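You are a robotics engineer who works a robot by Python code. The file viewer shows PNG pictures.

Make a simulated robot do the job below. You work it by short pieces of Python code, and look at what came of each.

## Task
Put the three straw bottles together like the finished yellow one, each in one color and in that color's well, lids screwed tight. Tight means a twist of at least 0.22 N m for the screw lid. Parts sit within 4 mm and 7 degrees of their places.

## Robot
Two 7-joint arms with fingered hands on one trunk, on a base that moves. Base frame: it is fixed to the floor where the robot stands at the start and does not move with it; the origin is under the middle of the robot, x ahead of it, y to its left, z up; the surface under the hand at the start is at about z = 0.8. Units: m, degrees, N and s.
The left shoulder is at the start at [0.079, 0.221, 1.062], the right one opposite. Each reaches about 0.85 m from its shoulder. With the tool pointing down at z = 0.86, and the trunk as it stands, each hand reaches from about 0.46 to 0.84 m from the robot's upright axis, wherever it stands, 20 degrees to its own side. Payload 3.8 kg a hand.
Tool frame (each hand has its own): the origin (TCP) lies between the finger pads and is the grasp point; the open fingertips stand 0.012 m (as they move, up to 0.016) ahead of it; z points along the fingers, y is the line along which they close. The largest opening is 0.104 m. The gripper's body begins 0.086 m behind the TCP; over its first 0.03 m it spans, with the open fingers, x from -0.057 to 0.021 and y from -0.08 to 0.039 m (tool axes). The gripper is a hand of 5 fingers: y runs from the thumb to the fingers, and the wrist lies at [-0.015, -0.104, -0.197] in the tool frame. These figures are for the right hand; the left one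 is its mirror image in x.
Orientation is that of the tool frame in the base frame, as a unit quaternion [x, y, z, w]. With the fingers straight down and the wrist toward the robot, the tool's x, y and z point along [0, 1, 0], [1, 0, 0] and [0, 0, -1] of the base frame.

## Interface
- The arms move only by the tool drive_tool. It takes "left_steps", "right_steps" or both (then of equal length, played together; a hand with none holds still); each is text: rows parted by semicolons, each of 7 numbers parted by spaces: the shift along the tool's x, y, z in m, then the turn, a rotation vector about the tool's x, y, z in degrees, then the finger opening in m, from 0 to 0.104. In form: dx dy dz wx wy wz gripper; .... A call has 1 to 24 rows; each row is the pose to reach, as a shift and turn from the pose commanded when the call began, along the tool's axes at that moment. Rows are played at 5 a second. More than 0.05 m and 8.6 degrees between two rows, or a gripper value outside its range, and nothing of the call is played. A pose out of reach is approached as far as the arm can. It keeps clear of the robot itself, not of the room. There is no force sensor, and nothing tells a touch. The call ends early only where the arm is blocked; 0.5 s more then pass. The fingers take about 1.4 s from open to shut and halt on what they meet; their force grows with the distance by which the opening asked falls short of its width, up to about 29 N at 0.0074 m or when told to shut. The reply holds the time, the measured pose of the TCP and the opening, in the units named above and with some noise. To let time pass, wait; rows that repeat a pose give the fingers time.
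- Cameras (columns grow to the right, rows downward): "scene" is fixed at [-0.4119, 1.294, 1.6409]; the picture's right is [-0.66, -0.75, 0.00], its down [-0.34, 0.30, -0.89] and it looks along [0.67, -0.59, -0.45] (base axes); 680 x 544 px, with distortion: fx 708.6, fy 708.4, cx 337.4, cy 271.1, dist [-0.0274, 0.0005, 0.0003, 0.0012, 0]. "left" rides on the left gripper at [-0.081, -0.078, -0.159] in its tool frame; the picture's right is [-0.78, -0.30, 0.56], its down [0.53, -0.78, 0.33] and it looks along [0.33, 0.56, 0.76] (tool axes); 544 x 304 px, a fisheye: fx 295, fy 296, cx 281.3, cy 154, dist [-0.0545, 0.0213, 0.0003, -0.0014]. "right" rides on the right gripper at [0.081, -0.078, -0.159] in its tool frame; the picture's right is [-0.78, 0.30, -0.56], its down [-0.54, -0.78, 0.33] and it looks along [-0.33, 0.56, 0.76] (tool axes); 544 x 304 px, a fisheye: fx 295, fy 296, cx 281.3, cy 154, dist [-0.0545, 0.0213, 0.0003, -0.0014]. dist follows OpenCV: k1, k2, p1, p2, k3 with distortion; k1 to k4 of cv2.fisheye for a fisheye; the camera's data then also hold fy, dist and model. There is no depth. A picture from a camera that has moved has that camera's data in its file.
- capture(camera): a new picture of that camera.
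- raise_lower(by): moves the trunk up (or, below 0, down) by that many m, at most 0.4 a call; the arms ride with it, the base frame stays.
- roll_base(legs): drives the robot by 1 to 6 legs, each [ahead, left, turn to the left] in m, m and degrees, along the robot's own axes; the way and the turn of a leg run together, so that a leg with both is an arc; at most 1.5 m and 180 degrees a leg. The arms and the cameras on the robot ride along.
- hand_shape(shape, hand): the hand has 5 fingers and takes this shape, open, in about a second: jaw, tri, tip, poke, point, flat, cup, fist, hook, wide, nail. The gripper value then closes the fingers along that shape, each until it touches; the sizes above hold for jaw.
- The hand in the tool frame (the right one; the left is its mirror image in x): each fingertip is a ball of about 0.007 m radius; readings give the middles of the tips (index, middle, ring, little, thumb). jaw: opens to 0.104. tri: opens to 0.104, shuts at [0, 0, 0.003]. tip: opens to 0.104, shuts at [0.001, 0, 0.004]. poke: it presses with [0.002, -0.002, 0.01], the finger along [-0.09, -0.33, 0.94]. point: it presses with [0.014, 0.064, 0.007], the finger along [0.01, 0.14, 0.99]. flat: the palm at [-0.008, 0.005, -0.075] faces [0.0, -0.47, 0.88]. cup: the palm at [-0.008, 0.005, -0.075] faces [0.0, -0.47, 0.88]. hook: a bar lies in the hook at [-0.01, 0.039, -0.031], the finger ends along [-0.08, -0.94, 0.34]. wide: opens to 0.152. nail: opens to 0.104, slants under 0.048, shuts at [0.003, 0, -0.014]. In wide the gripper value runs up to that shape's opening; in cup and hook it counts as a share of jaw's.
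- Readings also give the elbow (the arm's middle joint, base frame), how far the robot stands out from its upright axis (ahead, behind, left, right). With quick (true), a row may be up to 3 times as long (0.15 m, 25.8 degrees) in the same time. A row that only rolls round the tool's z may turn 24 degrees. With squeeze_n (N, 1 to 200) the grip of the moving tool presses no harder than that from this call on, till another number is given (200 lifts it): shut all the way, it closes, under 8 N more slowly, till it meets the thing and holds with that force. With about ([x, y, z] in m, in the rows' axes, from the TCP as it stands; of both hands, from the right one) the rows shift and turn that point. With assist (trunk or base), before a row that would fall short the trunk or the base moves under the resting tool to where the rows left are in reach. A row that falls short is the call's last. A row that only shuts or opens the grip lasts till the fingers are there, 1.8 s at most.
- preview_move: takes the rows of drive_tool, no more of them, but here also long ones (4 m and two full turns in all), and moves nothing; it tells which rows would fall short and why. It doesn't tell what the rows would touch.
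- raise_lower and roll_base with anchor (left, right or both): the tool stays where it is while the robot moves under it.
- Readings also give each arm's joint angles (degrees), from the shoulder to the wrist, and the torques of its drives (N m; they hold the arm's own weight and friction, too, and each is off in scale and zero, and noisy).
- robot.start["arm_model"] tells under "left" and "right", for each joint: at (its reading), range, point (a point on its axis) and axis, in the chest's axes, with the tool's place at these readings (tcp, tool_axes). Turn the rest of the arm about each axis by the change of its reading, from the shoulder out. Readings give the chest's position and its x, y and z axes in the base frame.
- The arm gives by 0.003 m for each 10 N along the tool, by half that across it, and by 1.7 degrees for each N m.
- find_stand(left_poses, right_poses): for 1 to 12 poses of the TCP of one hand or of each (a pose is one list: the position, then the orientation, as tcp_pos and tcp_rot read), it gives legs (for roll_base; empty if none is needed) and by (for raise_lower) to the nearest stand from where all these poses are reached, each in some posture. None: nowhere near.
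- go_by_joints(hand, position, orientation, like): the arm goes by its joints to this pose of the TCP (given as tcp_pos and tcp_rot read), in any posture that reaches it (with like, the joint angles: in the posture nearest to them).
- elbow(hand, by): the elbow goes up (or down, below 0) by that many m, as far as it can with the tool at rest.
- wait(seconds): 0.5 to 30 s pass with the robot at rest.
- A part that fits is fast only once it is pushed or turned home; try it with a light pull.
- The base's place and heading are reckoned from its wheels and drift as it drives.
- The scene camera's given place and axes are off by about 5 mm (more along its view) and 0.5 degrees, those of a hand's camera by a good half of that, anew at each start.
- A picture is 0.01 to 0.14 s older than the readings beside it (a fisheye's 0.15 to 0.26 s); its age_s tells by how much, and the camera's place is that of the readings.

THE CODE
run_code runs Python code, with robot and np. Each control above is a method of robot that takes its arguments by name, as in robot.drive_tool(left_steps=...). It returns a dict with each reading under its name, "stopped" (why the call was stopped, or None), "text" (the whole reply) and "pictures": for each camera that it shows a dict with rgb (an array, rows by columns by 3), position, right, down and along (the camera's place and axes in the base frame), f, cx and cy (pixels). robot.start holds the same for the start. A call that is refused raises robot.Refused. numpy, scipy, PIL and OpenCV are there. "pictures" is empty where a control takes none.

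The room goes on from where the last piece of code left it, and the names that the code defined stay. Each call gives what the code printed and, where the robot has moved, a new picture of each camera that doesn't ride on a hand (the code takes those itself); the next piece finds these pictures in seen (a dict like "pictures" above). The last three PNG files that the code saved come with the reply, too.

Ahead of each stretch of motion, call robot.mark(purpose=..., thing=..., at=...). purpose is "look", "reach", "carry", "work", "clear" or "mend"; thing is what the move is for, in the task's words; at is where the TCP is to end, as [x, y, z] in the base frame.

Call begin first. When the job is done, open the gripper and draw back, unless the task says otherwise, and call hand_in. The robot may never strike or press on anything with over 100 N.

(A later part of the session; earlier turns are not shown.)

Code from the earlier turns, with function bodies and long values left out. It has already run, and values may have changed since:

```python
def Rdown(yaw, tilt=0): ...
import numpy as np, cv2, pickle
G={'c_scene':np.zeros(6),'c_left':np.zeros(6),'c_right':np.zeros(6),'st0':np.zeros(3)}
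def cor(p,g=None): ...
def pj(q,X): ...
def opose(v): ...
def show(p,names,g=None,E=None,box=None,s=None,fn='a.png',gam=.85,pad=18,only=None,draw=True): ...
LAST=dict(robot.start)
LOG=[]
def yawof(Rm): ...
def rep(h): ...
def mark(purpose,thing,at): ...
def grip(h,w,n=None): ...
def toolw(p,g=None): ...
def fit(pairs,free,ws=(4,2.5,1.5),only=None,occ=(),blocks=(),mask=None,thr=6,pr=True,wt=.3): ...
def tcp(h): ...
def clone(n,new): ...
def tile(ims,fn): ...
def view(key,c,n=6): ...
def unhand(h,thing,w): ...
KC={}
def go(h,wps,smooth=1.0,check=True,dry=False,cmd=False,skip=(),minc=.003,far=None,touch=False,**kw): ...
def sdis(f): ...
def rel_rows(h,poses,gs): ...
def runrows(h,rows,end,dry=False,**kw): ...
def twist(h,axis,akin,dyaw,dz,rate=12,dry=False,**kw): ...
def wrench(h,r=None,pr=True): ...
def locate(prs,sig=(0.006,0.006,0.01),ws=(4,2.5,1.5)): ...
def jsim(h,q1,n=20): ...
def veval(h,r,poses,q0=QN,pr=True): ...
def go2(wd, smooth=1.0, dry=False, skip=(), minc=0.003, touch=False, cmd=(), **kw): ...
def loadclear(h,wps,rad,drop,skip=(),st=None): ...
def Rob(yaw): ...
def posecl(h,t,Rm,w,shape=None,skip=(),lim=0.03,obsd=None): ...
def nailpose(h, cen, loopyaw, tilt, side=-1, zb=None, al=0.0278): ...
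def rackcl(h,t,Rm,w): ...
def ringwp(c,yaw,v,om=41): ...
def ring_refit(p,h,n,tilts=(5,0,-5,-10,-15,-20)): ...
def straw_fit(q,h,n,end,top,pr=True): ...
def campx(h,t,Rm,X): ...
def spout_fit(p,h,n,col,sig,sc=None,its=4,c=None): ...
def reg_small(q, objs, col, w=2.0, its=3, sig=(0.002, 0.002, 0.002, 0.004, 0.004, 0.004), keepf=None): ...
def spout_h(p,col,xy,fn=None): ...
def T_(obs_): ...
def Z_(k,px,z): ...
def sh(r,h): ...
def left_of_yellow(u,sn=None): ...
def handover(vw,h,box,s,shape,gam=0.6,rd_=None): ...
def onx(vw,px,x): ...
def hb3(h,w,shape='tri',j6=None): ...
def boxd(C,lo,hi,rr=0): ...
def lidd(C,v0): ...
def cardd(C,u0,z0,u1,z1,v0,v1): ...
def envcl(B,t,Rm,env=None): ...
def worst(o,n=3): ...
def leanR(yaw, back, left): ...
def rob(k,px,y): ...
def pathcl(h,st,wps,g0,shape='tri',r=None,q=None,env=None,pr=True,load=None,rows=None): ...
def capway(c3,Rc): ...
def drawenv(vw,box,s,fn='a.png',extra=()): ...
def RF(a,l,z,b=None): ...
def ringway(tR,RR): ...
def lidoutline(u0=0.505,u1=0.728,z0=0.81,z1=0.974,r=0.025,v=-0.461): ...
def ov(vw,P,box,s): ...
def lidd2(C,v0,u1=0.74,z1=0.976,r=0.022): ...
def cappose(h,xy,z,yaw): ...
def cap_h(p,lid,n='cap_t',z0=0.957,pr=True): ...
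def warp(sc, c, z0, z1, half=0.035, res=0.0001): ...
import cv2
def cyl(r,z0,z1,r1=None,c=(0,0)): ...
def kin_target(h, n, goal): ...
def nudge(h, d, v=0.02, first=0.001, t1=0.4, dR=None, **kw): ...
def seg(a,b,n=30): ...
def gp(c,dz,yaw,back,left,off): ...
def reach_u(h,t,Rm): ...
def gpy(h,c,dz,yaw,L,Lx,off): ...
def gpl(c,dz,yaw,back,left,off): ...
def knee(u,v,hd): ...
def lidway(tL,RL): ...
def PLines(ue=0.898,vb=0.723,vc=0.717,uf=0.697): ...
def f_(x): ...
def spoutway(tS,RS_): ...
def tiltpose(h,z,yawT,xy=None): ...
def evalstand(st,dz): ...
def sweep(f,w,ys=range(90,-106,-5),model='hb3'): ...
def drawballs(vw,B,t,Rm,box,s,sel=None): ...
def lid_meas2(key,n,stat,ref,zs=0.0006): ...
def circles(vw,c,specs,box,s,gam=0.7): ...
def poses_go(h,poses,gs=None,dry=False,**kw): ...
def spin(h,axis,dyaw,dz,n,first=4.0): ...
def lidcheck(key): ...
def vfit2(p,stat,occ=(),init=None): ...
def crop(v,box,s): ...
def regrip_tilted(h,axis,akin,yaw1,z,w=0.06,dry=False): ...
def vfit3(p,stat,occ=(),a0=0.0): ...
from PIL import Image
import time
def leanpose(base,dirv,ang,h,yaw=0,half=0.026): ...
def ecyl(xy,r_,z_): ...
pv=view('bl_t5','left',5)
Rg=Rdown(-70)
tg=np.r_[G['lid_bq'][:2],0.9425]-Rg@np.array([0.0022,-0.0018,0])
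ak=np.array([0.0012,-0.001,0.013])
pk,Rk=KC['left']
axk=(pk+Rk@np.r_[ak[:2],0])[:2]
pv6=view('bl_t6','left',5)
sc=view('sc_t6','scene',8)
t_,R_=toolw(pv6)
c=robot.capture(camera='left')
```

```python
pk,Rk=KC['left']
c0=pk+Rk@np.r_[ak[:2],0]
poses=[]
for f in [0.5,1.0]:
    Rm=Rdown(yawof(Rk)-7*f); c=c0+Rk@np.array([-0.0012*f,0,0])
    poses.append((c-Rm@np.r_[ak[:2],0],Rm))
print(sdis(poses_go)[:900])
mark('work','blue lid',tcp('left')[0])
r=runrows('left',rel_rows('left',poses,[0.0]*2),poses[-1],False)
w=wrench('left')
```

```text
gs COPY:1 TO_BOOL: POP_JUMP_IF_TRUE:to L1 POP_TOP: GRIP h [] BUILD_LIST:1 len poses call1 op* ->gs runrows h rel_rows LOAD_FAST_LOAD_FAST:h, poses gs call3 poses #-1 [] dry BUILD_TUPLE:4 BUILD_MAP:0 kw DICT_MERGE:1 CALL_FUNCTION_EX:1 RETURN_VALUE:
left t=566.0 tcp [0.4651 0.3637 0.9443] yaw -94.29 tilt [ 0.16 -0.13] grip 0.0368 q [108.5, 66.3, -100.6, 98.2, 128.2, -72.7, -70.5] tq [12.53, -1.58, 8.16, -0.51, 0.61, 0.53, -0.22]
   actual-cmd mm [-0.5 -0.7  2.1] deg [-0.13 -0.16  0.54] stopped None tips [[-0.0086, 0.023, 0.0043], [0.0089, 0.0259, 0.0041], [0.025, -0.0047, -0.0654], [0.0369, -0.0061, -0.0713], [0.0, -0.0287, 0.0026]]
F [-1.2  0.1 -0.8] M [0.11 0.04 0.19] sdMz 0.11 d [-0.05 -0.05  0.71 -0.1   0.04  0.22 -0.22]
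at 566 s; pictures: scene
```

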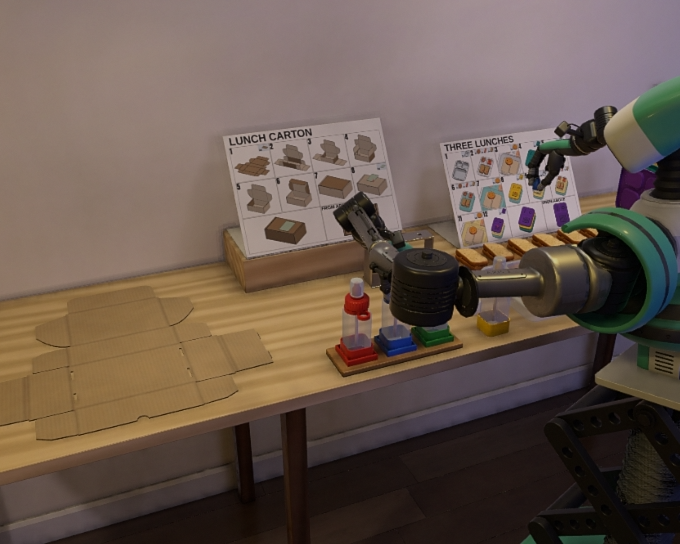

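```python
time.sleep(0.4)
pv7=view('bl_t7','left',12)
sc=view('sc_t7','scene',8)
E=vfit2(pv7,['well_r','well_b','well_g','lid_g2','ring_g2'],occ=['lid_bq','cap_g2','ring_bq'])
clone('lid_bq2','lid_bq3')
for it in range(2):
    E=fit([(pv7,['lid_bq3'])],{'lid_bq3':(None,[0.003,0.003,0.001,0.0001,0.001,0.001])},ws=(4,2.5,1.5),wt=0.08,pr=it==1)
t_,R_=toolw(pv7); print(t_, R_.T@(G['lid_bq3'][:3]-t_))
show(pv7,['lid_bq3','lid_g2','well_r','well_b','well_g','ring_g2'],box=(220,60,440,290),s=5,fn='a.png')
print(sdis(warp)[:1500]); print(G['d_lid'])
print([l for l in LOG[79]['text'].split('\n') if 'sque' in l.lower()], [l for l in LOG[145]['text'].split('\n') if 'sque' in l.lower()],[l for l in LOG[-1]['text'].split('\n') if 'sque' in l.lower()])
print(LOG[-1]['text'])
```

```text
med res 0.230 n 345
v_bl_t7 [ 0.1  0.1 -0.2] [ 0.04 -0.07  0.23] sd [0.4 0.6 0.3] [0.1  0.09 0.06]
med res 0.238 n 30
lid_bq3 [0.4683 0.369  0.9295] [-0. -0.  0.] moved [ 0.1 -0.  -0.2] sd [0.45 0.59 0.93] [0.01 0.06 0.06]
[0.465  0.364  0.9438] [ 0.0029 -0.0052  0.0143]
cor sc call1 ->cam np .array|self sc #'position' [] call1 STORE_FAST_LOAD_FAST:pos, c #None #2 BINARY_SLICE: pos #None #2 BINARY_SLICE: op- STORE_FAST_LOAD_FAST:d, d np .linalg .norm|self d call1 op/= ->d np .array|self d #1 [] d #0 [] UNARY_NEGATIVE: #0 BUILD_LIST:3 call1 ->s np .arange|self half UNARY_NEGATIVE: LOAD_FAST_LOAD_FAST:half, res call3 ->xs np .arange|self LOAD_FAST_LOAD_FAST:z1, z0 res UNARY_NEGATIVE: call3 ->zs np .array|self c #0 [] c #1 [] #0 BUILD_LIST:3 call1 #(None, None) [] xs #None #None #None BUILD_SLICE:2 #None BUILD_TUPLE:3 [] s #(None, None) [] op* op+ zs #None #None BUILD_SLICE:2 #None #None BUILD_TUPLE:3 [] np .array|self BUILD_LIST:0 #(0, 0, 1.0) LIST_EXTEND:1 call1 op* op+ ->P pj LOAD_FAST_LOAD_FAST:cam,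 P .reshape|self #-1 #3 call2 call2 .reshape|self len zs call1 len xs call1 #2 call3 .astype|self #'float32' call1 ->px cv2 .remap sc #'rgb' [] .astype|self #'float32' call1 px #(Ellipsis, 0) [] px #(Ellipsis, 1) [] cv2 .INTER_CUBIC call4 .clip|self #0 #255 call2 .astype|self #'uint8' call1 RETURN_VALUE:
[0.0246 0.018  0.011  0.0253 0.0066]
[] [] []
clock: 566.0
left_tcp_pos: [0.4628, 0.3518, 0.9439]
left_tcp_rot: [0.999, -0.045, 0.001, 0.001]
left_grip_width: 0.0368
left_shape: tri
left_fingertips: [[-0.0086, 0.023, 0.0043], [0.0089, 0.0259, 0.0041], [0.025, -0.0047, -0.0654], [0.0369, -0.0061, -0.0713], [0.0, -0.0287, 0.0026]]
left_joint angles: [108.5, 66.3, -100.6, 98.2, 128.2, -72.7, -70.5]
left_joint torques: [12.53, -1.58, 8.16, -0.51, 0.61, 0.53, -0.22]
left_elbow: [0.191, 0.5953, 1.1534]
right_tcp_pos: [0.4611, -0.1214, 1.0576]
right_tcp_rot: [0.804, 0.58, 0.127, 0.005]
right_grip_width: 0.014
right_shape: tri
right_fingertips: [[0.0094, 0.0153, 0.0039], [-0.0092, 0.013, 0.0029], [-0.0248, -0.0047, -0.065], [-0.0366, -0.0067, -0.0709], [0.0021, -0.0109, 0.002]]
right_joint angles: [120.4, 81.9, -91.6, 137.8, 64.3, -79.5, 80.2]
right_joint torques: [8.29, -3.1, 6.97, -2.14, -0.81, 0.44, -0.01]
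right_elbow: [0.1245, -0.3858, 1.162]
left joints allow a turn about the tool's z of: [120.0, -210.0]
trunk travel left (down, up): [-0.213, 0.243]
robot x, y, heading: [-0.0032, 0.1197, 0.6]
stands out: [0.543, 0.368, 0.545, 0.572]
chest position: [0.0133, 0.1184, 1.1405]
chest axes: [[0.9879, 0.0113, -0.1549], [-0.0115, 0.9999, -0.0001], [0.1549, 0.0019, 0.9879]]
at 566 s; pictures: a.png
```

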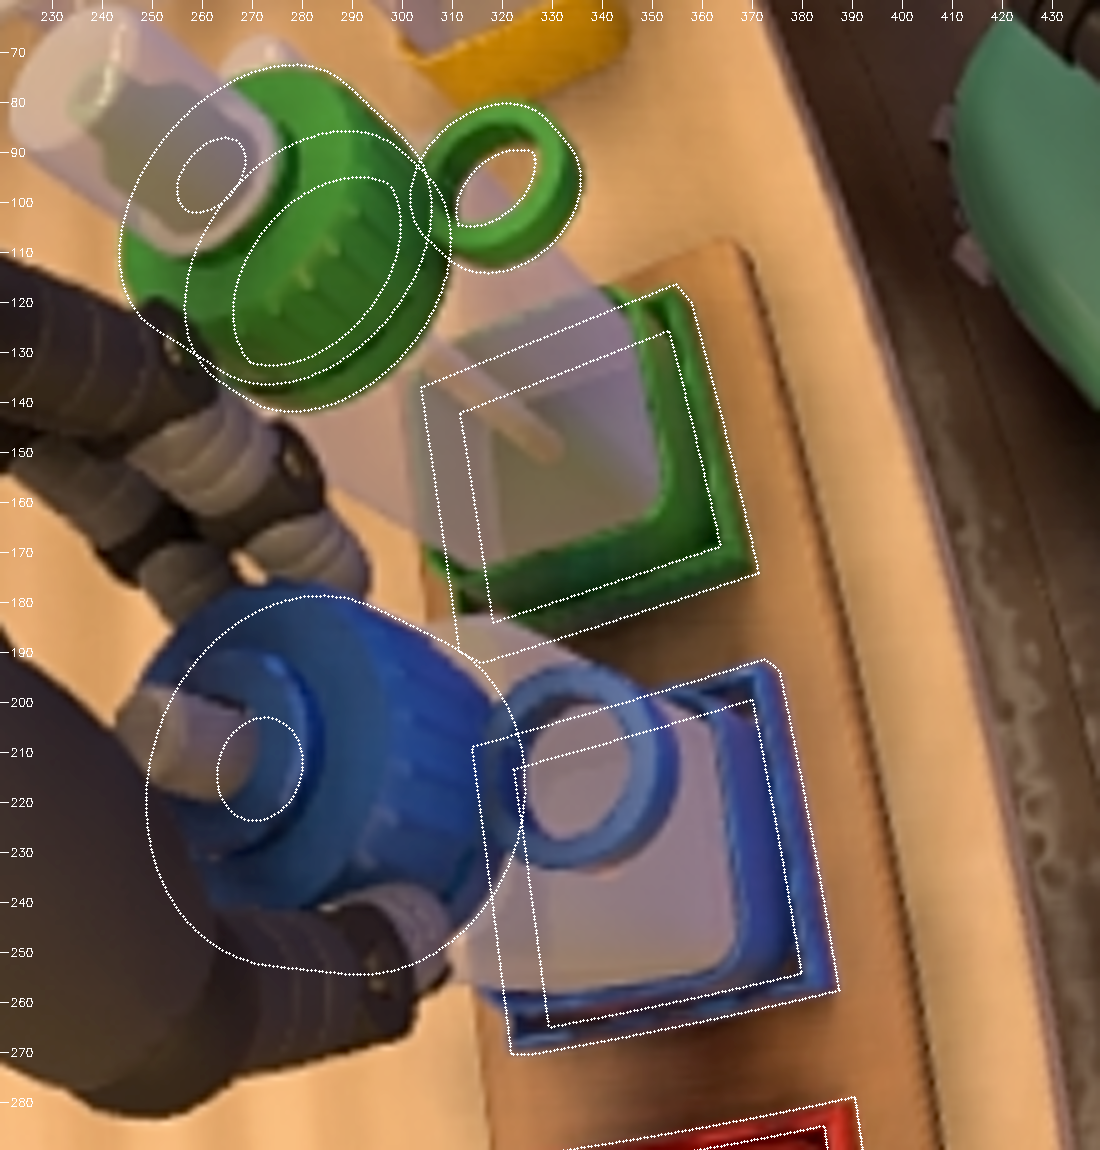

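```python
G['lid_bq3']=np.r_[t_[:2]+(R_@np.array([0.0055,-0.003,0]))[:2],0.9305,0,0,0.01]
for it in range(2):
    E=fit([(pv7,['lid_bq3'])],{'lid_bq3':(None,[0.003,0.003,0.0005,0.0001,0.003,0.003])},ws=(5,4,2.5,1.5),wt=0.08,pr=it==1)
print(R_.T@(G['lid_bq3'][:3]-t_))
show(pv7,['lid_bq3','lid_g2','well_r','well_b','well_g','ring_g2'],box=(220,140,400,290),s=6,fn='a.png')
def unwrap(p,n,a0=110,a1=230,r=0.0235,z0=0.0,z1=0.024):
    Ro,to=opose(G[n]); cam=cor(p)
    A=np.radians(np.arange(a0,a1,0.1)); Z=np.arange(z1,z0,-0.0001)
    P=np.stack([r*np.cos(A)[None]+0*Z[:,None], r*np.sin(A)[None]+0*Z[:,None], Z[:,None]+0*A[None]],-1).reshape(-1,3)@Ro.T+to
    px=pj(cam,P).reshape(len(Z),len(A),2).astype('float32')
    im=cv2.remap(p['rgb'].astype('float32'),px[...,0],px[...,1],cv2.INTER_CUBIC).sum(-1)
    hp=im-cv2.GaussianBlur(im,(0,0),sigmaX=60,sigmaY=1)
    return np.clip(128+hp*7,0,255).astype('uint8')
ims=[unwrap(pv,'lid_bq'),unwrap(pv6,'lid_bq2'),unwrap(pv7,'lid_bq3')]
Image.fromarray(np.vstack([np.vstack([i,np.zeros((6,i.shape[1]),'uint8')]) for i in ims])).save('b.png')
```

```text
med res 0.240 n 55
lid_bq3 [0.4717 0.3637 0.9307] [0.  0.  0.6] moved [-0.  0.  0.] sd [0.32 0.39 0.48] [0.01 0.17 0.17]
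[ 0.0067 -0.0002  0.0132]
at 566 s; pictures: a.png, b.png
```

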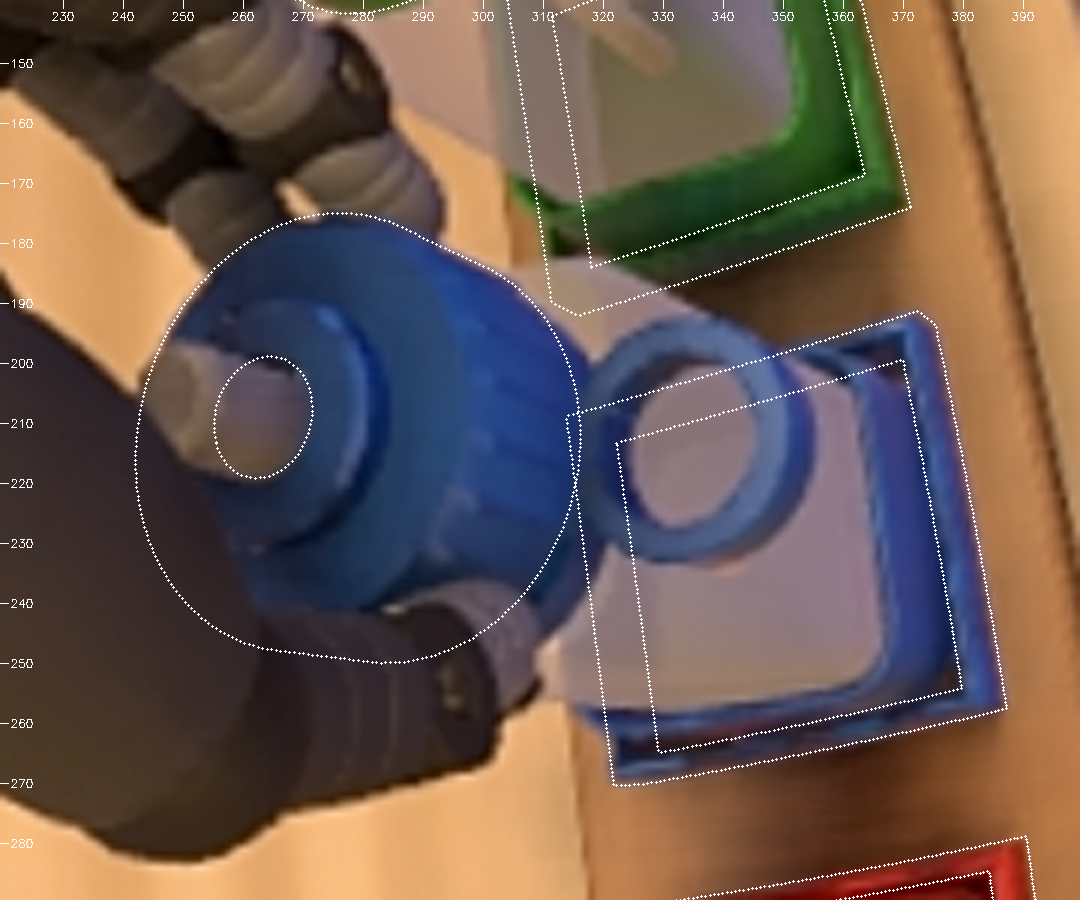

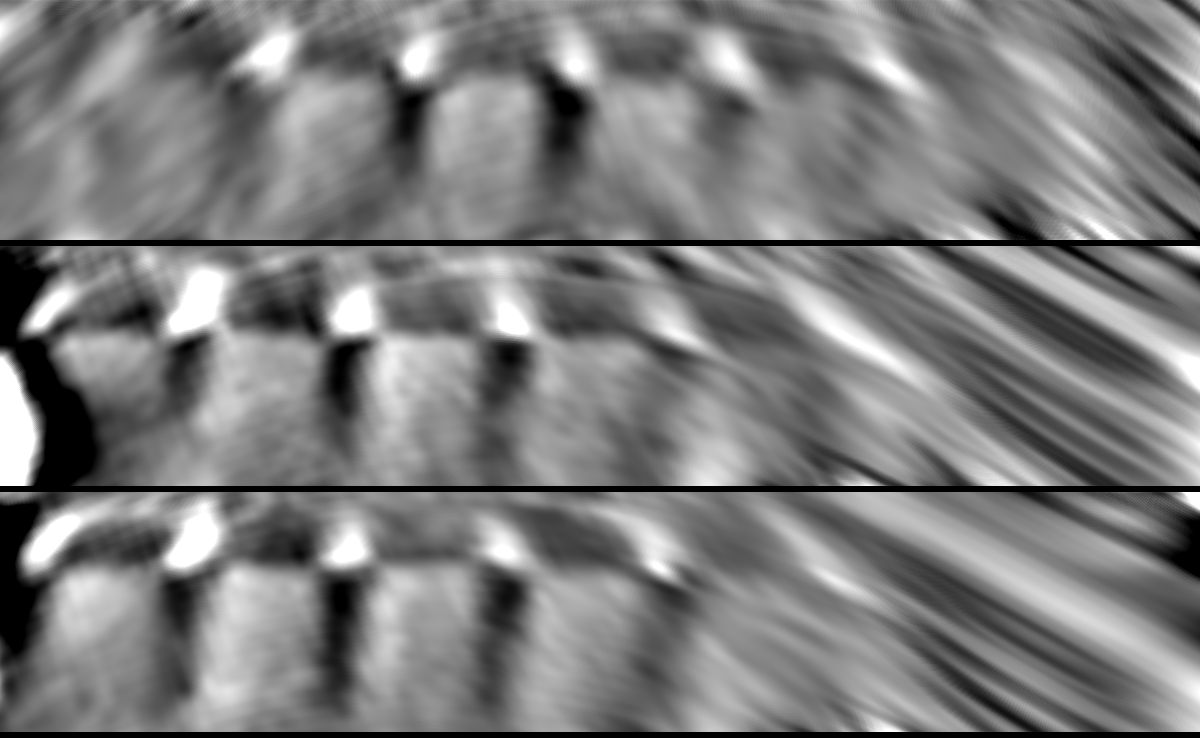

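```python
print(sdis(grip)[:700])
p0,R0=tcp('left')
Rg=Rdown(-88)
tg=np.r_[0.468,0.3656,0.9425]-Rg@np.array([0.0015,-0.0018,0])
print(tg-p0)
mark('work','blue lid',tg)
r=unhand('left','blue lid',0.052)
mark('work','blue lid',tg)
r=go('left',[(tg,Rg,0.052,0.03,20)],check=False,far=False)
time.sleep(0.4)
pv8=view('bl_t8','left',8)
E=vfit2(pv8,['well_r','well_b','well_g','lid_g2','ring_g2'],occ=['lid_bq','cap_g2','ring_bq'])
clone('lid_bq','lid_bq4')
for it in range(2):
    E=fit([(pv8,['lid_bq4'])],{'lid_bq4':(None,[0.003,0.003,0.0003,0.0001,0.001,0.001])},ws=(5,4,2.5,1.5),wt=0.08,pr=it==1)
t_,R_=toolw(pv8); print(t_, R_.T@(G['lid_bq4'][:3]-t_))
show(pv8,['lid_bq4','lid_g2','well_r','well_b','well_g','ring_g2'],box=(220,140,400,290),s=6,fn='a.png')
```

```text
n POP_JUMP_IF_NOT_NONE:to L1 BUILD_MAP:0 JUMP_FORWARD:to L2 #'squeeze_n' n BUILD_MAP:1 ->kw play h np .array|self #0 #0 #0 #0 #0 #0 w BUILD_LIST:7 BUILD_LIST:1 call1 BUILD_MAP:1 BUILD_TUPLE:1 BUILD_MAP:0 kw DICT_MERGE:1 CALL_FUNCTION_EX:1 ->r rep h call1 POP_TOP: print LAST h #'_fingertips' op+ [] call1 POP_TOP: r RETURN_VALUE:
[ 0.0016 -0.0003 -0.0013]
left t=568.7 tcp [0.4679 0.3625 0.9422] yaw -88.35 tilt [ 0.02 -0.04] grip 0.0519 q [108.5, 67.8, -100.7, 100.1, 126.3, -69.2, -64.8] tq [11.67, -1.8, 7.49, -0.69, 0.58, 0.38, 0.02]
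   actual-aim uvz mm [ 1.7 -0.8 -0.3] deg [-0.03 -0.04 -0.35] | actual-cmd [ 1.2 -1.3  0.9] [-0.15 -0.04  0.04] elbow [0.1818, 0.6025, 1.1523]
med res 0.309 n 382
v_bl_t8 [-0.6  0.5 -0.2] [-0.05 -0.1  -0.04] sd [0.4 0.5 0.3] [0.1  0.09 0.06]
med res 0.210 n 74
lid_bq4 [0.4675 0.3662 0.9301] [-0.  0.  0.] moved [-0.  0.  0.] sd [0.24 0.26 0.29] [0.01 0.06 0.06]
[0.467  0.3628 0.9419] [ 0.0006 -0.0033  0.0118]
at 569 s; pictures: scene, a.png
```

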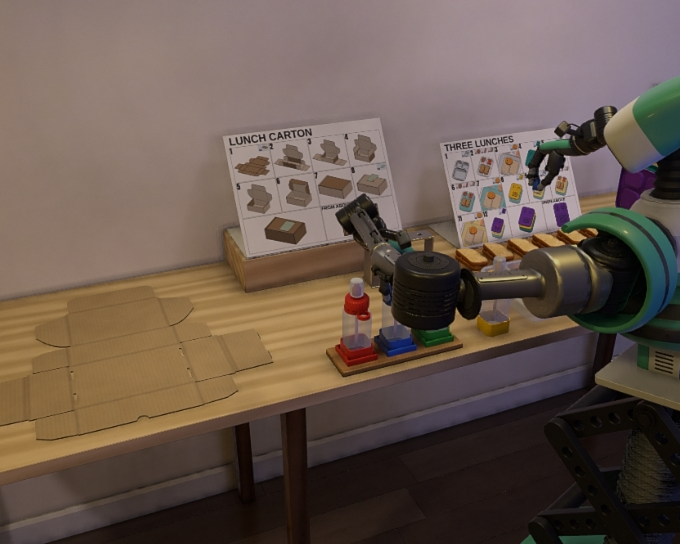

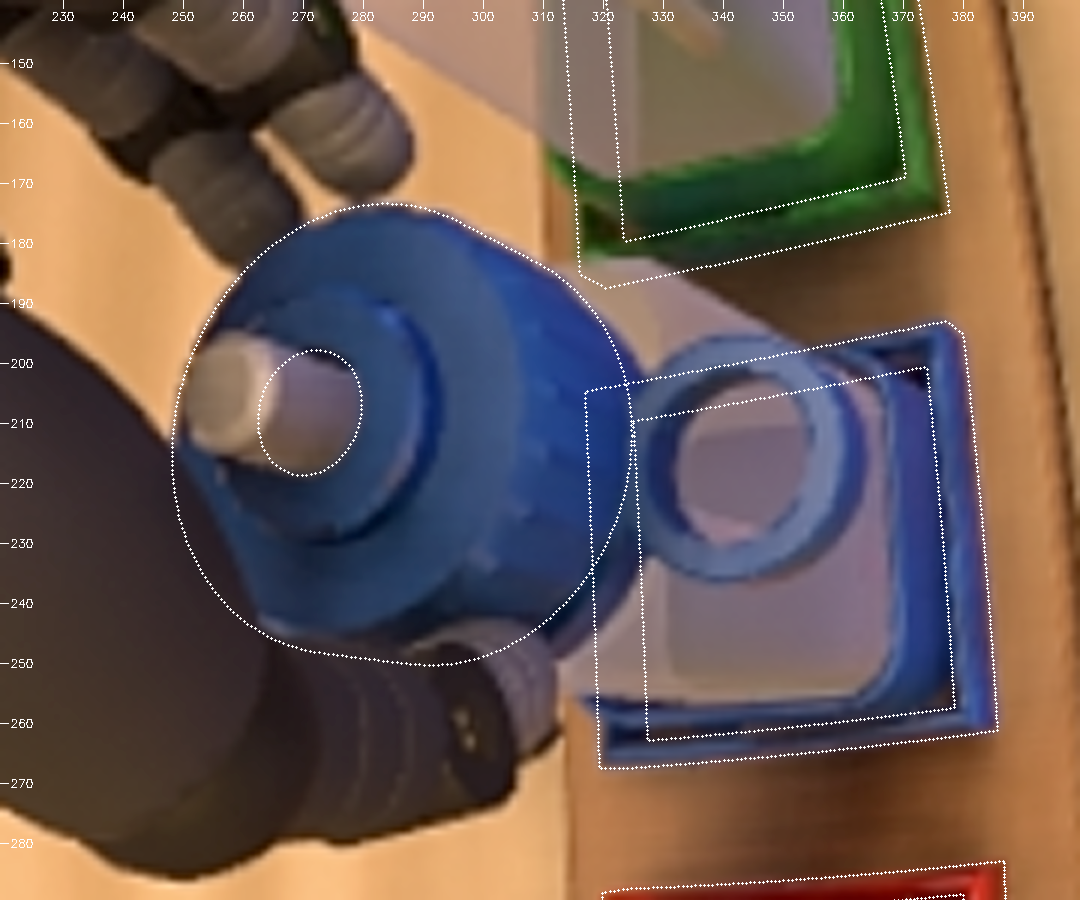

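```python
mark('work','blue lid',tcp('left')[0])
r=grip('left',0.0,24)
w0=wrench('left'); y0=yawof(tcp('left')[1])
pk,Rk=KC['left']; ak=np.array([0.0005,-0.0015,0.013]); axk=(pk+Rk@np.r_[ak[:2],0])[:2]
r=twist('left',axk,ak,-12,-0.0001,rate=6)
w=wrench('left'); print(y0, yawof(tcp('left')[1]))
```

```text
left t=570.0 tcp [0.4667 0.3632 0.9416] yaw -88.47 tilt [-0.12  0.04] grip 0.0358 q [108.4, 67.8, -100.7, 100.1, 126.3, -69.3, -64.8] tq [12.62, -1.89, 7.66, -0.28, 0.68, 0.39, 0.01]
[[-0.0078, 0.0265, 0.0034], [0.008, 0.026, 0.0039], [0.0247, -0.0066, -0.0605], [0.0354, -0.0083, -0.0665], [-0.0001, -0.0287, 0.0027]]
F [-0.2  0.5 -0.5] M [-0.01 -0.07  0.04] sdMz 0.11 d [ 0.29 -0.35  0.17  0.09  0.15  0.02  0.01]
left t=571.1 tcp [0.4673 0.3636 0.9419] yaw -99.93 tilt [ 0.07 -0.11] grip 0.0353 q [112.1, 63.8, -104.7, 95.6, 131.3, -75.4, -76.4] tq [12.66, -1.96, 7.88, 0.16, 0.92, -0.14, -0.17]
   actual-cmd mm [0.1 0.  0.3] deg [-0.11 -0.07  0.45] stopped None tips [[-0.0088, 0.0263, 0.0031], [0.01, 0.024, 0.004], [0.0249, -0.0042, -0.0657], [0.0368, -0.0066, -0.0699], [-0.0052, -0.0286, 0.0034]]
F [ 1.7  0.3 -1.4] M [0.04 0.08 0.24] sdMz 0.11 d [-0.36 -0.12  0.52  0.76  0.33 -0.37 -0.17]
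-88.46959229279354 -99.92569836442348
at 571 s; pictures: scene
```

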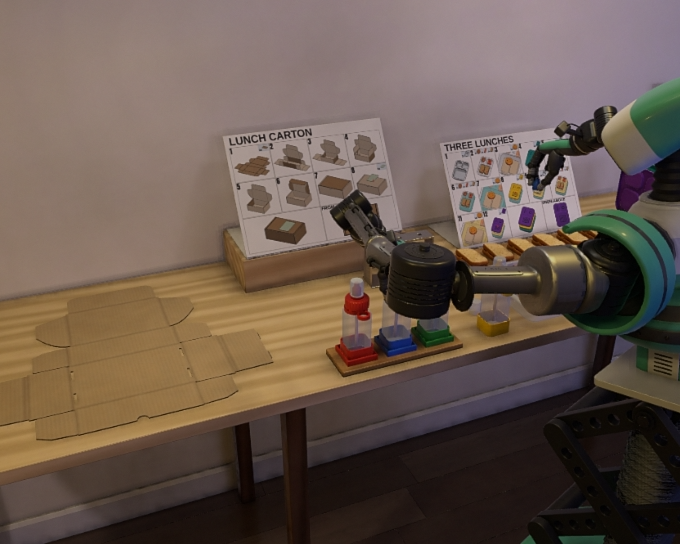

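```python
pk,Rk=KC['left']
c0=pk+Rk@np.r_[ak[:2],0]
poses=[]
for f in [0.5,1.0]:
    Rm=Rdown(yawof(Rk)-7*f); c=c0+Rk@np.array([-0.001*f,0,0])
    poses.append((c-Rm@np.r_[ak[:2],0],Rm))
mark('work','blue lid',tcp('left')[0])
r=runrows('left',rel_rows('left',poses,[0.0]*2),poses[-1],False)
w=wrench('left')
time.sleep(0.4)
pv9=view('bl_t9','left',10)
E=vfit2(pv9,['well_r','well_b','well_g','lid_g2','ring_g2'],occ=['lid_bq','cap_g2','ring_bq'])
clone('lid_bq4','lid_bq5')
for it in range(2):
    E=fit([(pv9,['lid_bq5'])],{'lid_bq5':(None,[0.003,0.003,0.0003,0.0001,0.001,0.001])},ws=(7,5,4,2.5,1.5),wt=0.08,pr=it==1)
t_,R_=toolw(pv9); print(t_, R_.T@(G['lid_bq5'][:3]-t_))
show(pv9,['lid_bq5','lid_g2','well_r','well_b','well_g','ring_g2'],box=(220,140,400,290),s=6,fn='a.png')
ims=[unwrap(pv,'lid_bq',90,210),unwrap(pv7,'lid_bq3',90,210),unwrap(pv8,'lid_bq4',90,210),unwrap(pv9,'lid_bq5',90,210)]
Image.fromarray(np.vstack([np.vstack([i,np.zeros((6,i.shape[1]),'uint8')]) for i in ims])).save('b.png')
```

```text
left t=572.0 tcp [0.4654 0.3646 0.942 ] yaw -106.38 tilt [0.04 0.05] grip 0.0345 q [111.1, 61.9, -103.7, 93.4, 132.0, -79.5, -81.8] tq [12.91, -3.1, 7.87, 0.12, 1.1, -0.16, -0.32]
   actual-cmd mm [-0.6  0.8  0.4] deg [ 0.05 -0.04  1.  ] stopped None tips [[-0.0087, 0.0243, 0.0035], [0.01, 0.024, 0.004], [0.0249, -0.0042, -0.0657], [0.0368, -0.0066, -0.0699], [-0.0041, -0.029, 0.0034]]
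F [-0.3  1.6 -1.1] M [ 0.04 -0.27  0.58] sdMz 0.10 d [-0.42 -1.42  0.59  0.72  0.5  -0.31 -0.32]
med res 0.185 n 324
v_bl_t9 [ 0.2 -0.4  0. ] [0.06 0.   0.21] sd [0.4 0.6 0.3] [0.1  0.09 0.06]
med res 0.187 n 55
lid_bq5 [0.4677 0.3649 0.9302] [ 0.   -0.    0.01] moved [-0.  0.  0.] sd [0.21 0.31 0.29] [0.01 0.06 0.06]
[0.4657 0.3644 0.9419] [ 0.0018 -0.0011  0.0117]
at 572 s; pictures: scene, a.png, b.png
```

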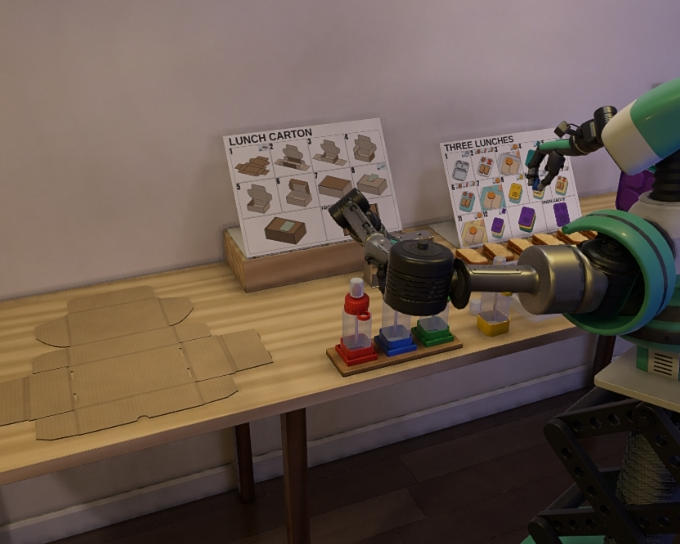

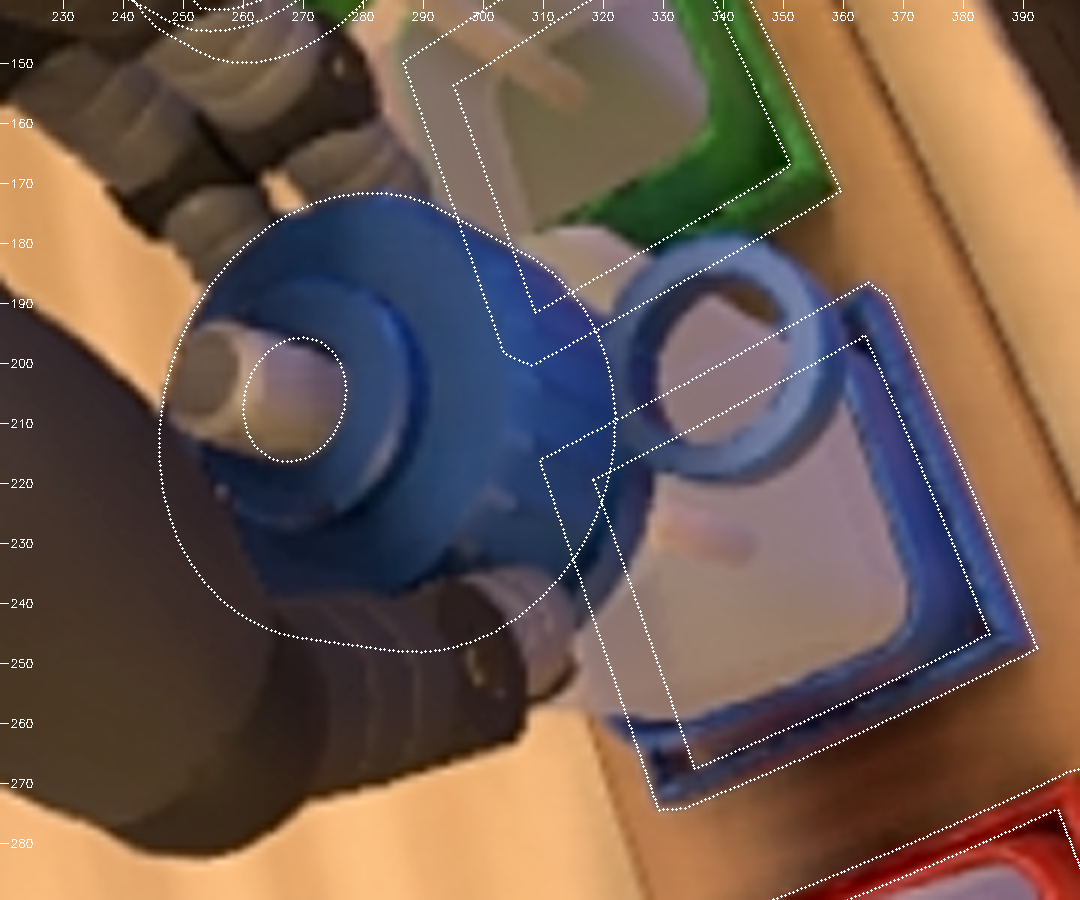

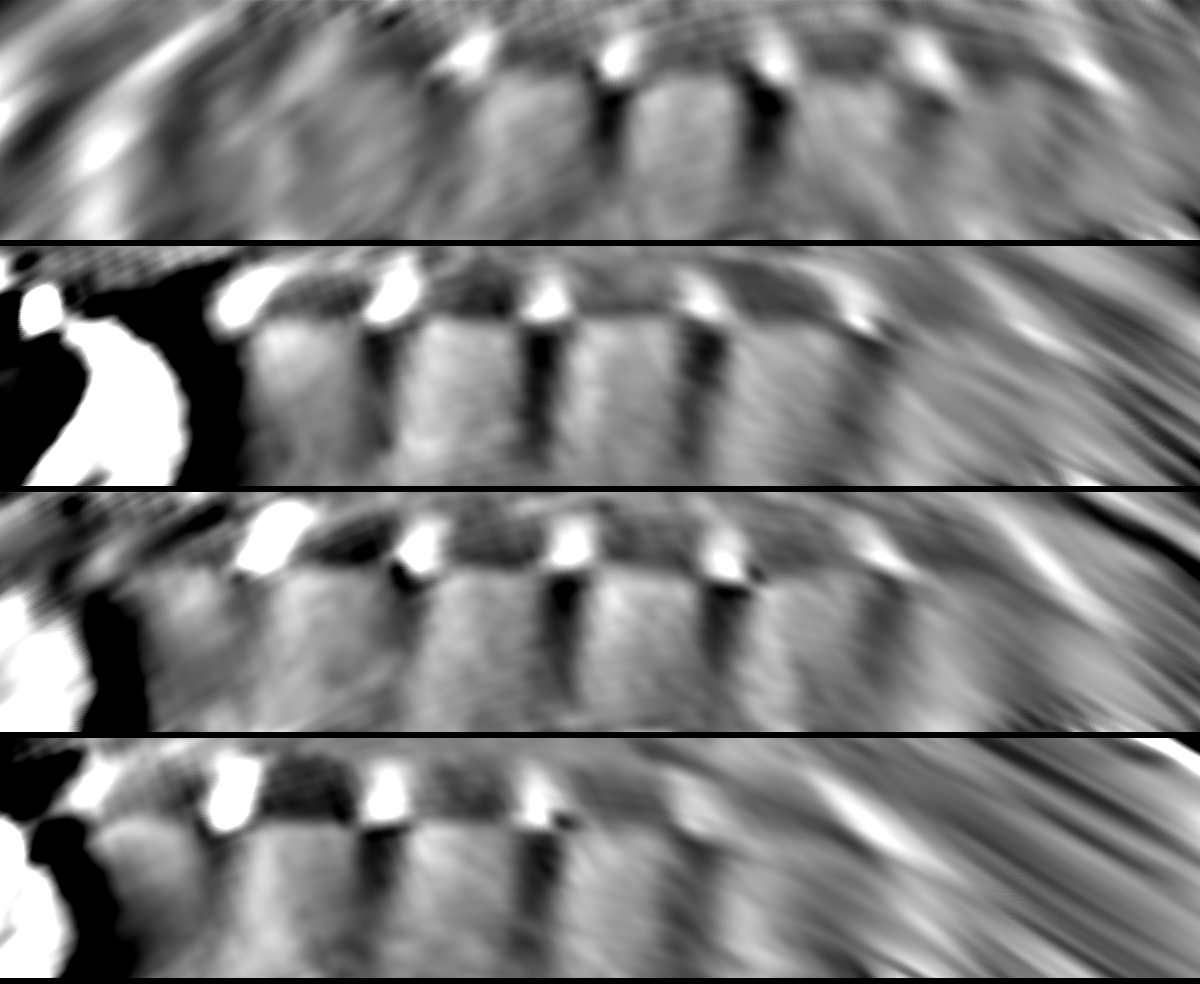

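```python
print(np.round(G['boot_b2'],4), np.degrees(G['boot_b2'][3]), np.degrees(G['well_b'][3]), G['d_boot'], G['d_well'], G['well_b'])
print(np.round(G['boot_r3'],4),np.degrees(G['boot_r3'][3]),np.round(G['boot_g2'],4),np.degrees(G['boot_g2'][3]))
ims=[]
for p_,ln,y_ in [(pv,'lid_bq',0),(pv8,'lid_bq4',-4.5),(pv9,'lid_bq5',-7)]:
    clone('boot_b2','boot_bq'); G['boot_bq'][:2]=G[ln][:2]; G['boot_bq'][3]=np.radians(-18.5+y_*0.6)
    clone('ring_bq','ring_bq6'); G['ring_bq6'][3]=np.radians(161.5+y_)
    for it in range(2):
        E=fit([(p_,['boot_bq','ring_bq6'])],{'boot_bq':(None,[0.002,0.002,0.0002,0.1,0.002,0.002]),'ring_bq6':(None,[0.002,0.002,0.0003,0.1,0.001,0.001])},ws=(5,3,1.5),wt=0.08,pr=it==1,occ=[ln])
    show(p_,['boot_bq','ring_bq6'],box=(300,165,410,285),s=5,fn='tmp.png',pad=18)
    ims.append(np.array(Image.open('tmp.png').convert('RGB')))
tile(ims,'a.png')
```

```text
[ 0.4674  0.3659  0.8124 -0.3316  0.      0.    ] -18.99726993540084 -18.705719955650586 [0.0287 0.011  0.0314 0.0008 0.0257 0.0036 0.0313] [0.0339 0.0297 0.0108] [ 0.4679  0.3662  0.8124 -0.3265  0.      0.    ]
[ 0.4968  0.4512  0.8124 -0.38    0.      0.    ] -21.772780967160752 [ 0.4385  0.2809  0.8124 -0.3344  0.      0.    ] -19.156931250752496
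med res 0.140 n 70
boot_bq [0.4676 0.3654 0.8124] [-18.2   0.    0. ] moved [-0. -0. -0.] sd [0.33 0.45 0.2 ] [1.34 0.11 0.11]
ring_bq6 [0.4685 0.3675 0.9215] [161.16  -0.     0.  ] moved [-0.1 -0.  -0. ] sd [0.92 0.43 0.3 ] [0.97 0.06 0.06]
med res 0.366 n 92
boot_bq [0.4653 0.3663 0.8124] [-29.91   0.01   0.01] moved [-0.2 -0.3 -0. ] sd [0.35 0.5  0.2 ] [1.06 0.11 0.11]
ring_bq6 [0.4682 0.3683 0.9215] [156.7  -0.    0. ] moved [-0. -0. -0.] sd [0.54 0.42 0.3 ] [0.92 0.06 0.06]
med res 0.198 n 109
boot_bq [0.4668 0.3701 0.8124] [-32.44  -0.01   0.  ] moved [-0.   1.4 -0. ] sd [0.32 0.38 0.2 ] [1.27 0.11 0.11]
ring_bq6 [0.4685 0.3676 0.9215] [155.31  -0.     0.  ] moved [-0. -0.  0.] sd [0.35 0.36 0.3 ] [0.8  0.06 0.06]
at 572 s; pictures: tmp.png, a.png
```

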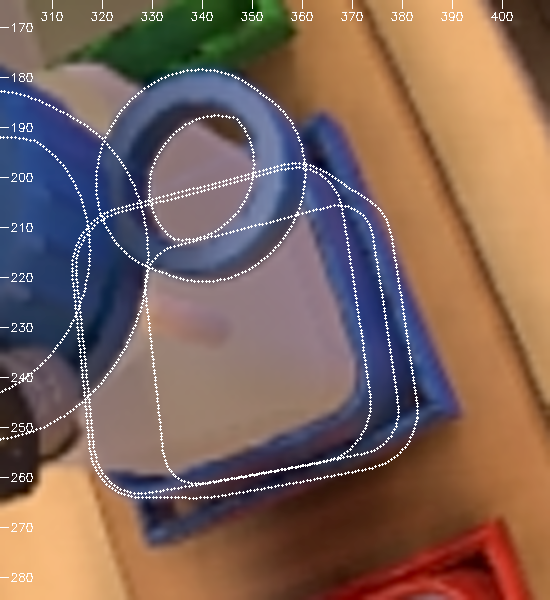

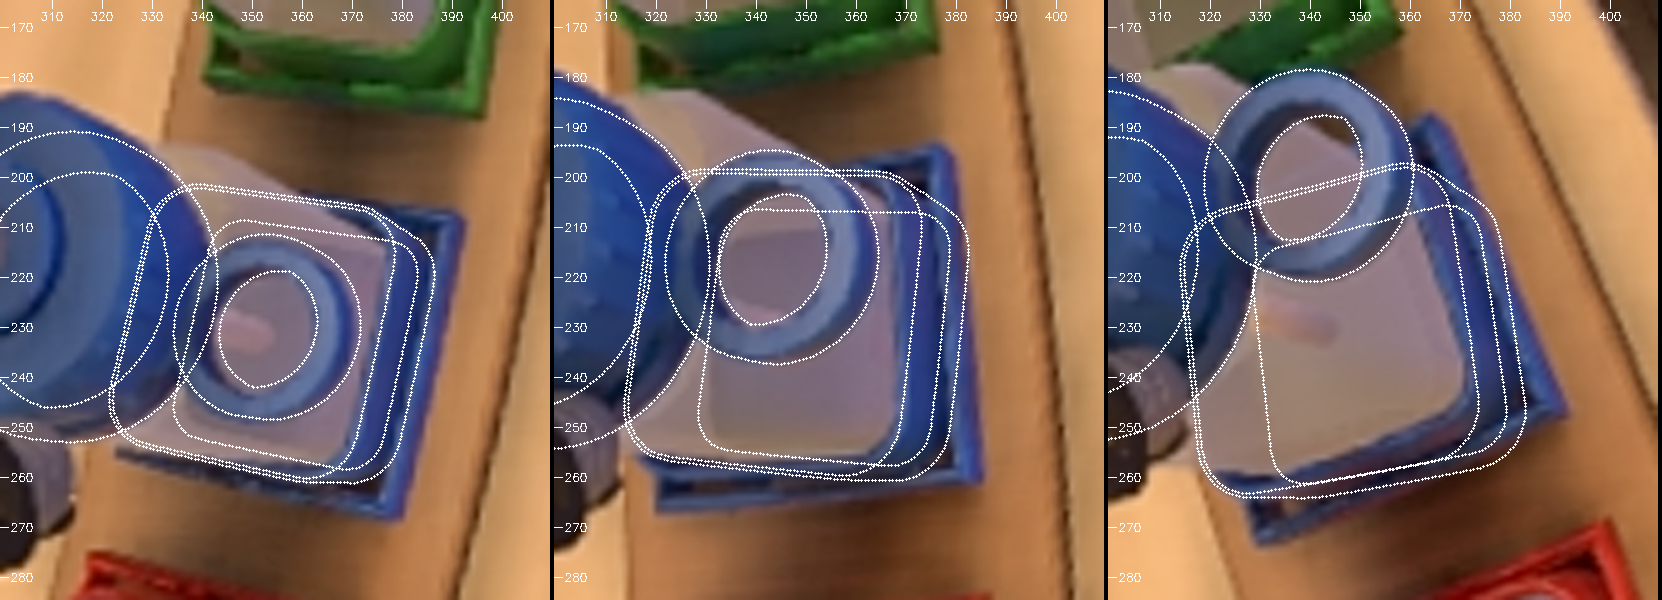

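```python
pk,Rk=KC['left']; axk=(pk+Rk@np.r_[ak[:2],0]+Rk@np.array([0.001,0,0]))[:2]
mark('work','blue lid',tcp('left')[0])
r=twist('left',axk,ak,19.5,0.0,rate=7)
w=wrench('left')
time.sleep(0.4)
pv10=view('bl_t10','left',8)
E=vfit2(pv10,['well_r','well_b','well_g','lid_g2','ring_g2'],occ=['lid_bq','cap_g2','ring_bq'])
clone('lid_bq4','lid_bq6'); clone('ring_bq','ring_bq6'); G['ring_bq6'][3]=np.radians(158.5)
for it in range(2):
    E=fit([(pv10,['lid_bq6','ring_bq6'])],{'lid_bq6':(None,[0.003,0.003,0.0003,0.0001,0.001,0.001]),'ring_bq6':(None,[0.002,0.002,0.0003,0.1,0.001,0.001])},ws=(5,4,2.5,1.5),wt=0.08,pr=it==1)
show(pv10,['lid_bq6','ring_bq6','well_b'],box=(220,140,400,290),s=6,fn='a.png')
ims=[unwrap(pv,'lid_bq',90,210),unwrap(pv8,'lid_bq4',90,210),unwrap(pv9,'lid_bq5',90,210),unwrap(pv10,'lid_bq6',90,210)]
Image.fromarray(np.vstack([np.vstack([i,np.zeros((6,i.shape[1]),'uint8')]) for i in ims])).save('b.png')
```

```text
left t=574.0 tcp [0.4665 0.3641 0.942 ] yaw -88.15 tilt [-0.01 -0.06] grip 0.0356 q [111.7, 68.2, -103.5, 100.8, 127.2, -68.9, -64.8] tq [10.84, -1.26, 7.01, -0.85, 0.24, 0.33, -0.07]
   actual-cmd mm [-0.8  0.8  0.4] deg [-0.06  0.01 -0.27] stopped None tips [[-0.0102, 0.0242, 0.0049], [0.0079, 0.026, 0.0039], [0.0249, -0.0042, -0.0657], [0.0368, -0.0066, -0.0699], [0.0038, -0.0294, 0.0033]]
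F [-0.3 -1.2  1.6] M [0.13 0.03 0.02] sdMz 0.11 d [-1.39  0.64 -0.47 -0.36 -0.29 -0.04 -0.07]
med res 0.247 n 395
v_bl_t10 [ 0.4 -0.5  0.3] [-0.01 -0.07  0.11] sd [0.4 0.5 0.3] [0.1  0.09 0.06]
med res 0.196 n 73
lid_bq6 [0.4681 0.369  0.9301] [-0. -0.  0.] moved [ 0.  0. -0.] sd [0.3  0.29 0.3 ] [0.01 0.06 0.06]
ring_bq6 [0.4721 0.3663 0.9216] [160.39  -0.     0.  ] moved [ 0.1 -0.1  0. ] sd [0.31 0.38 0.3 ] [0.76 0.06 0.06]
at 574 s; pictures: scene, a.png, b.png
```

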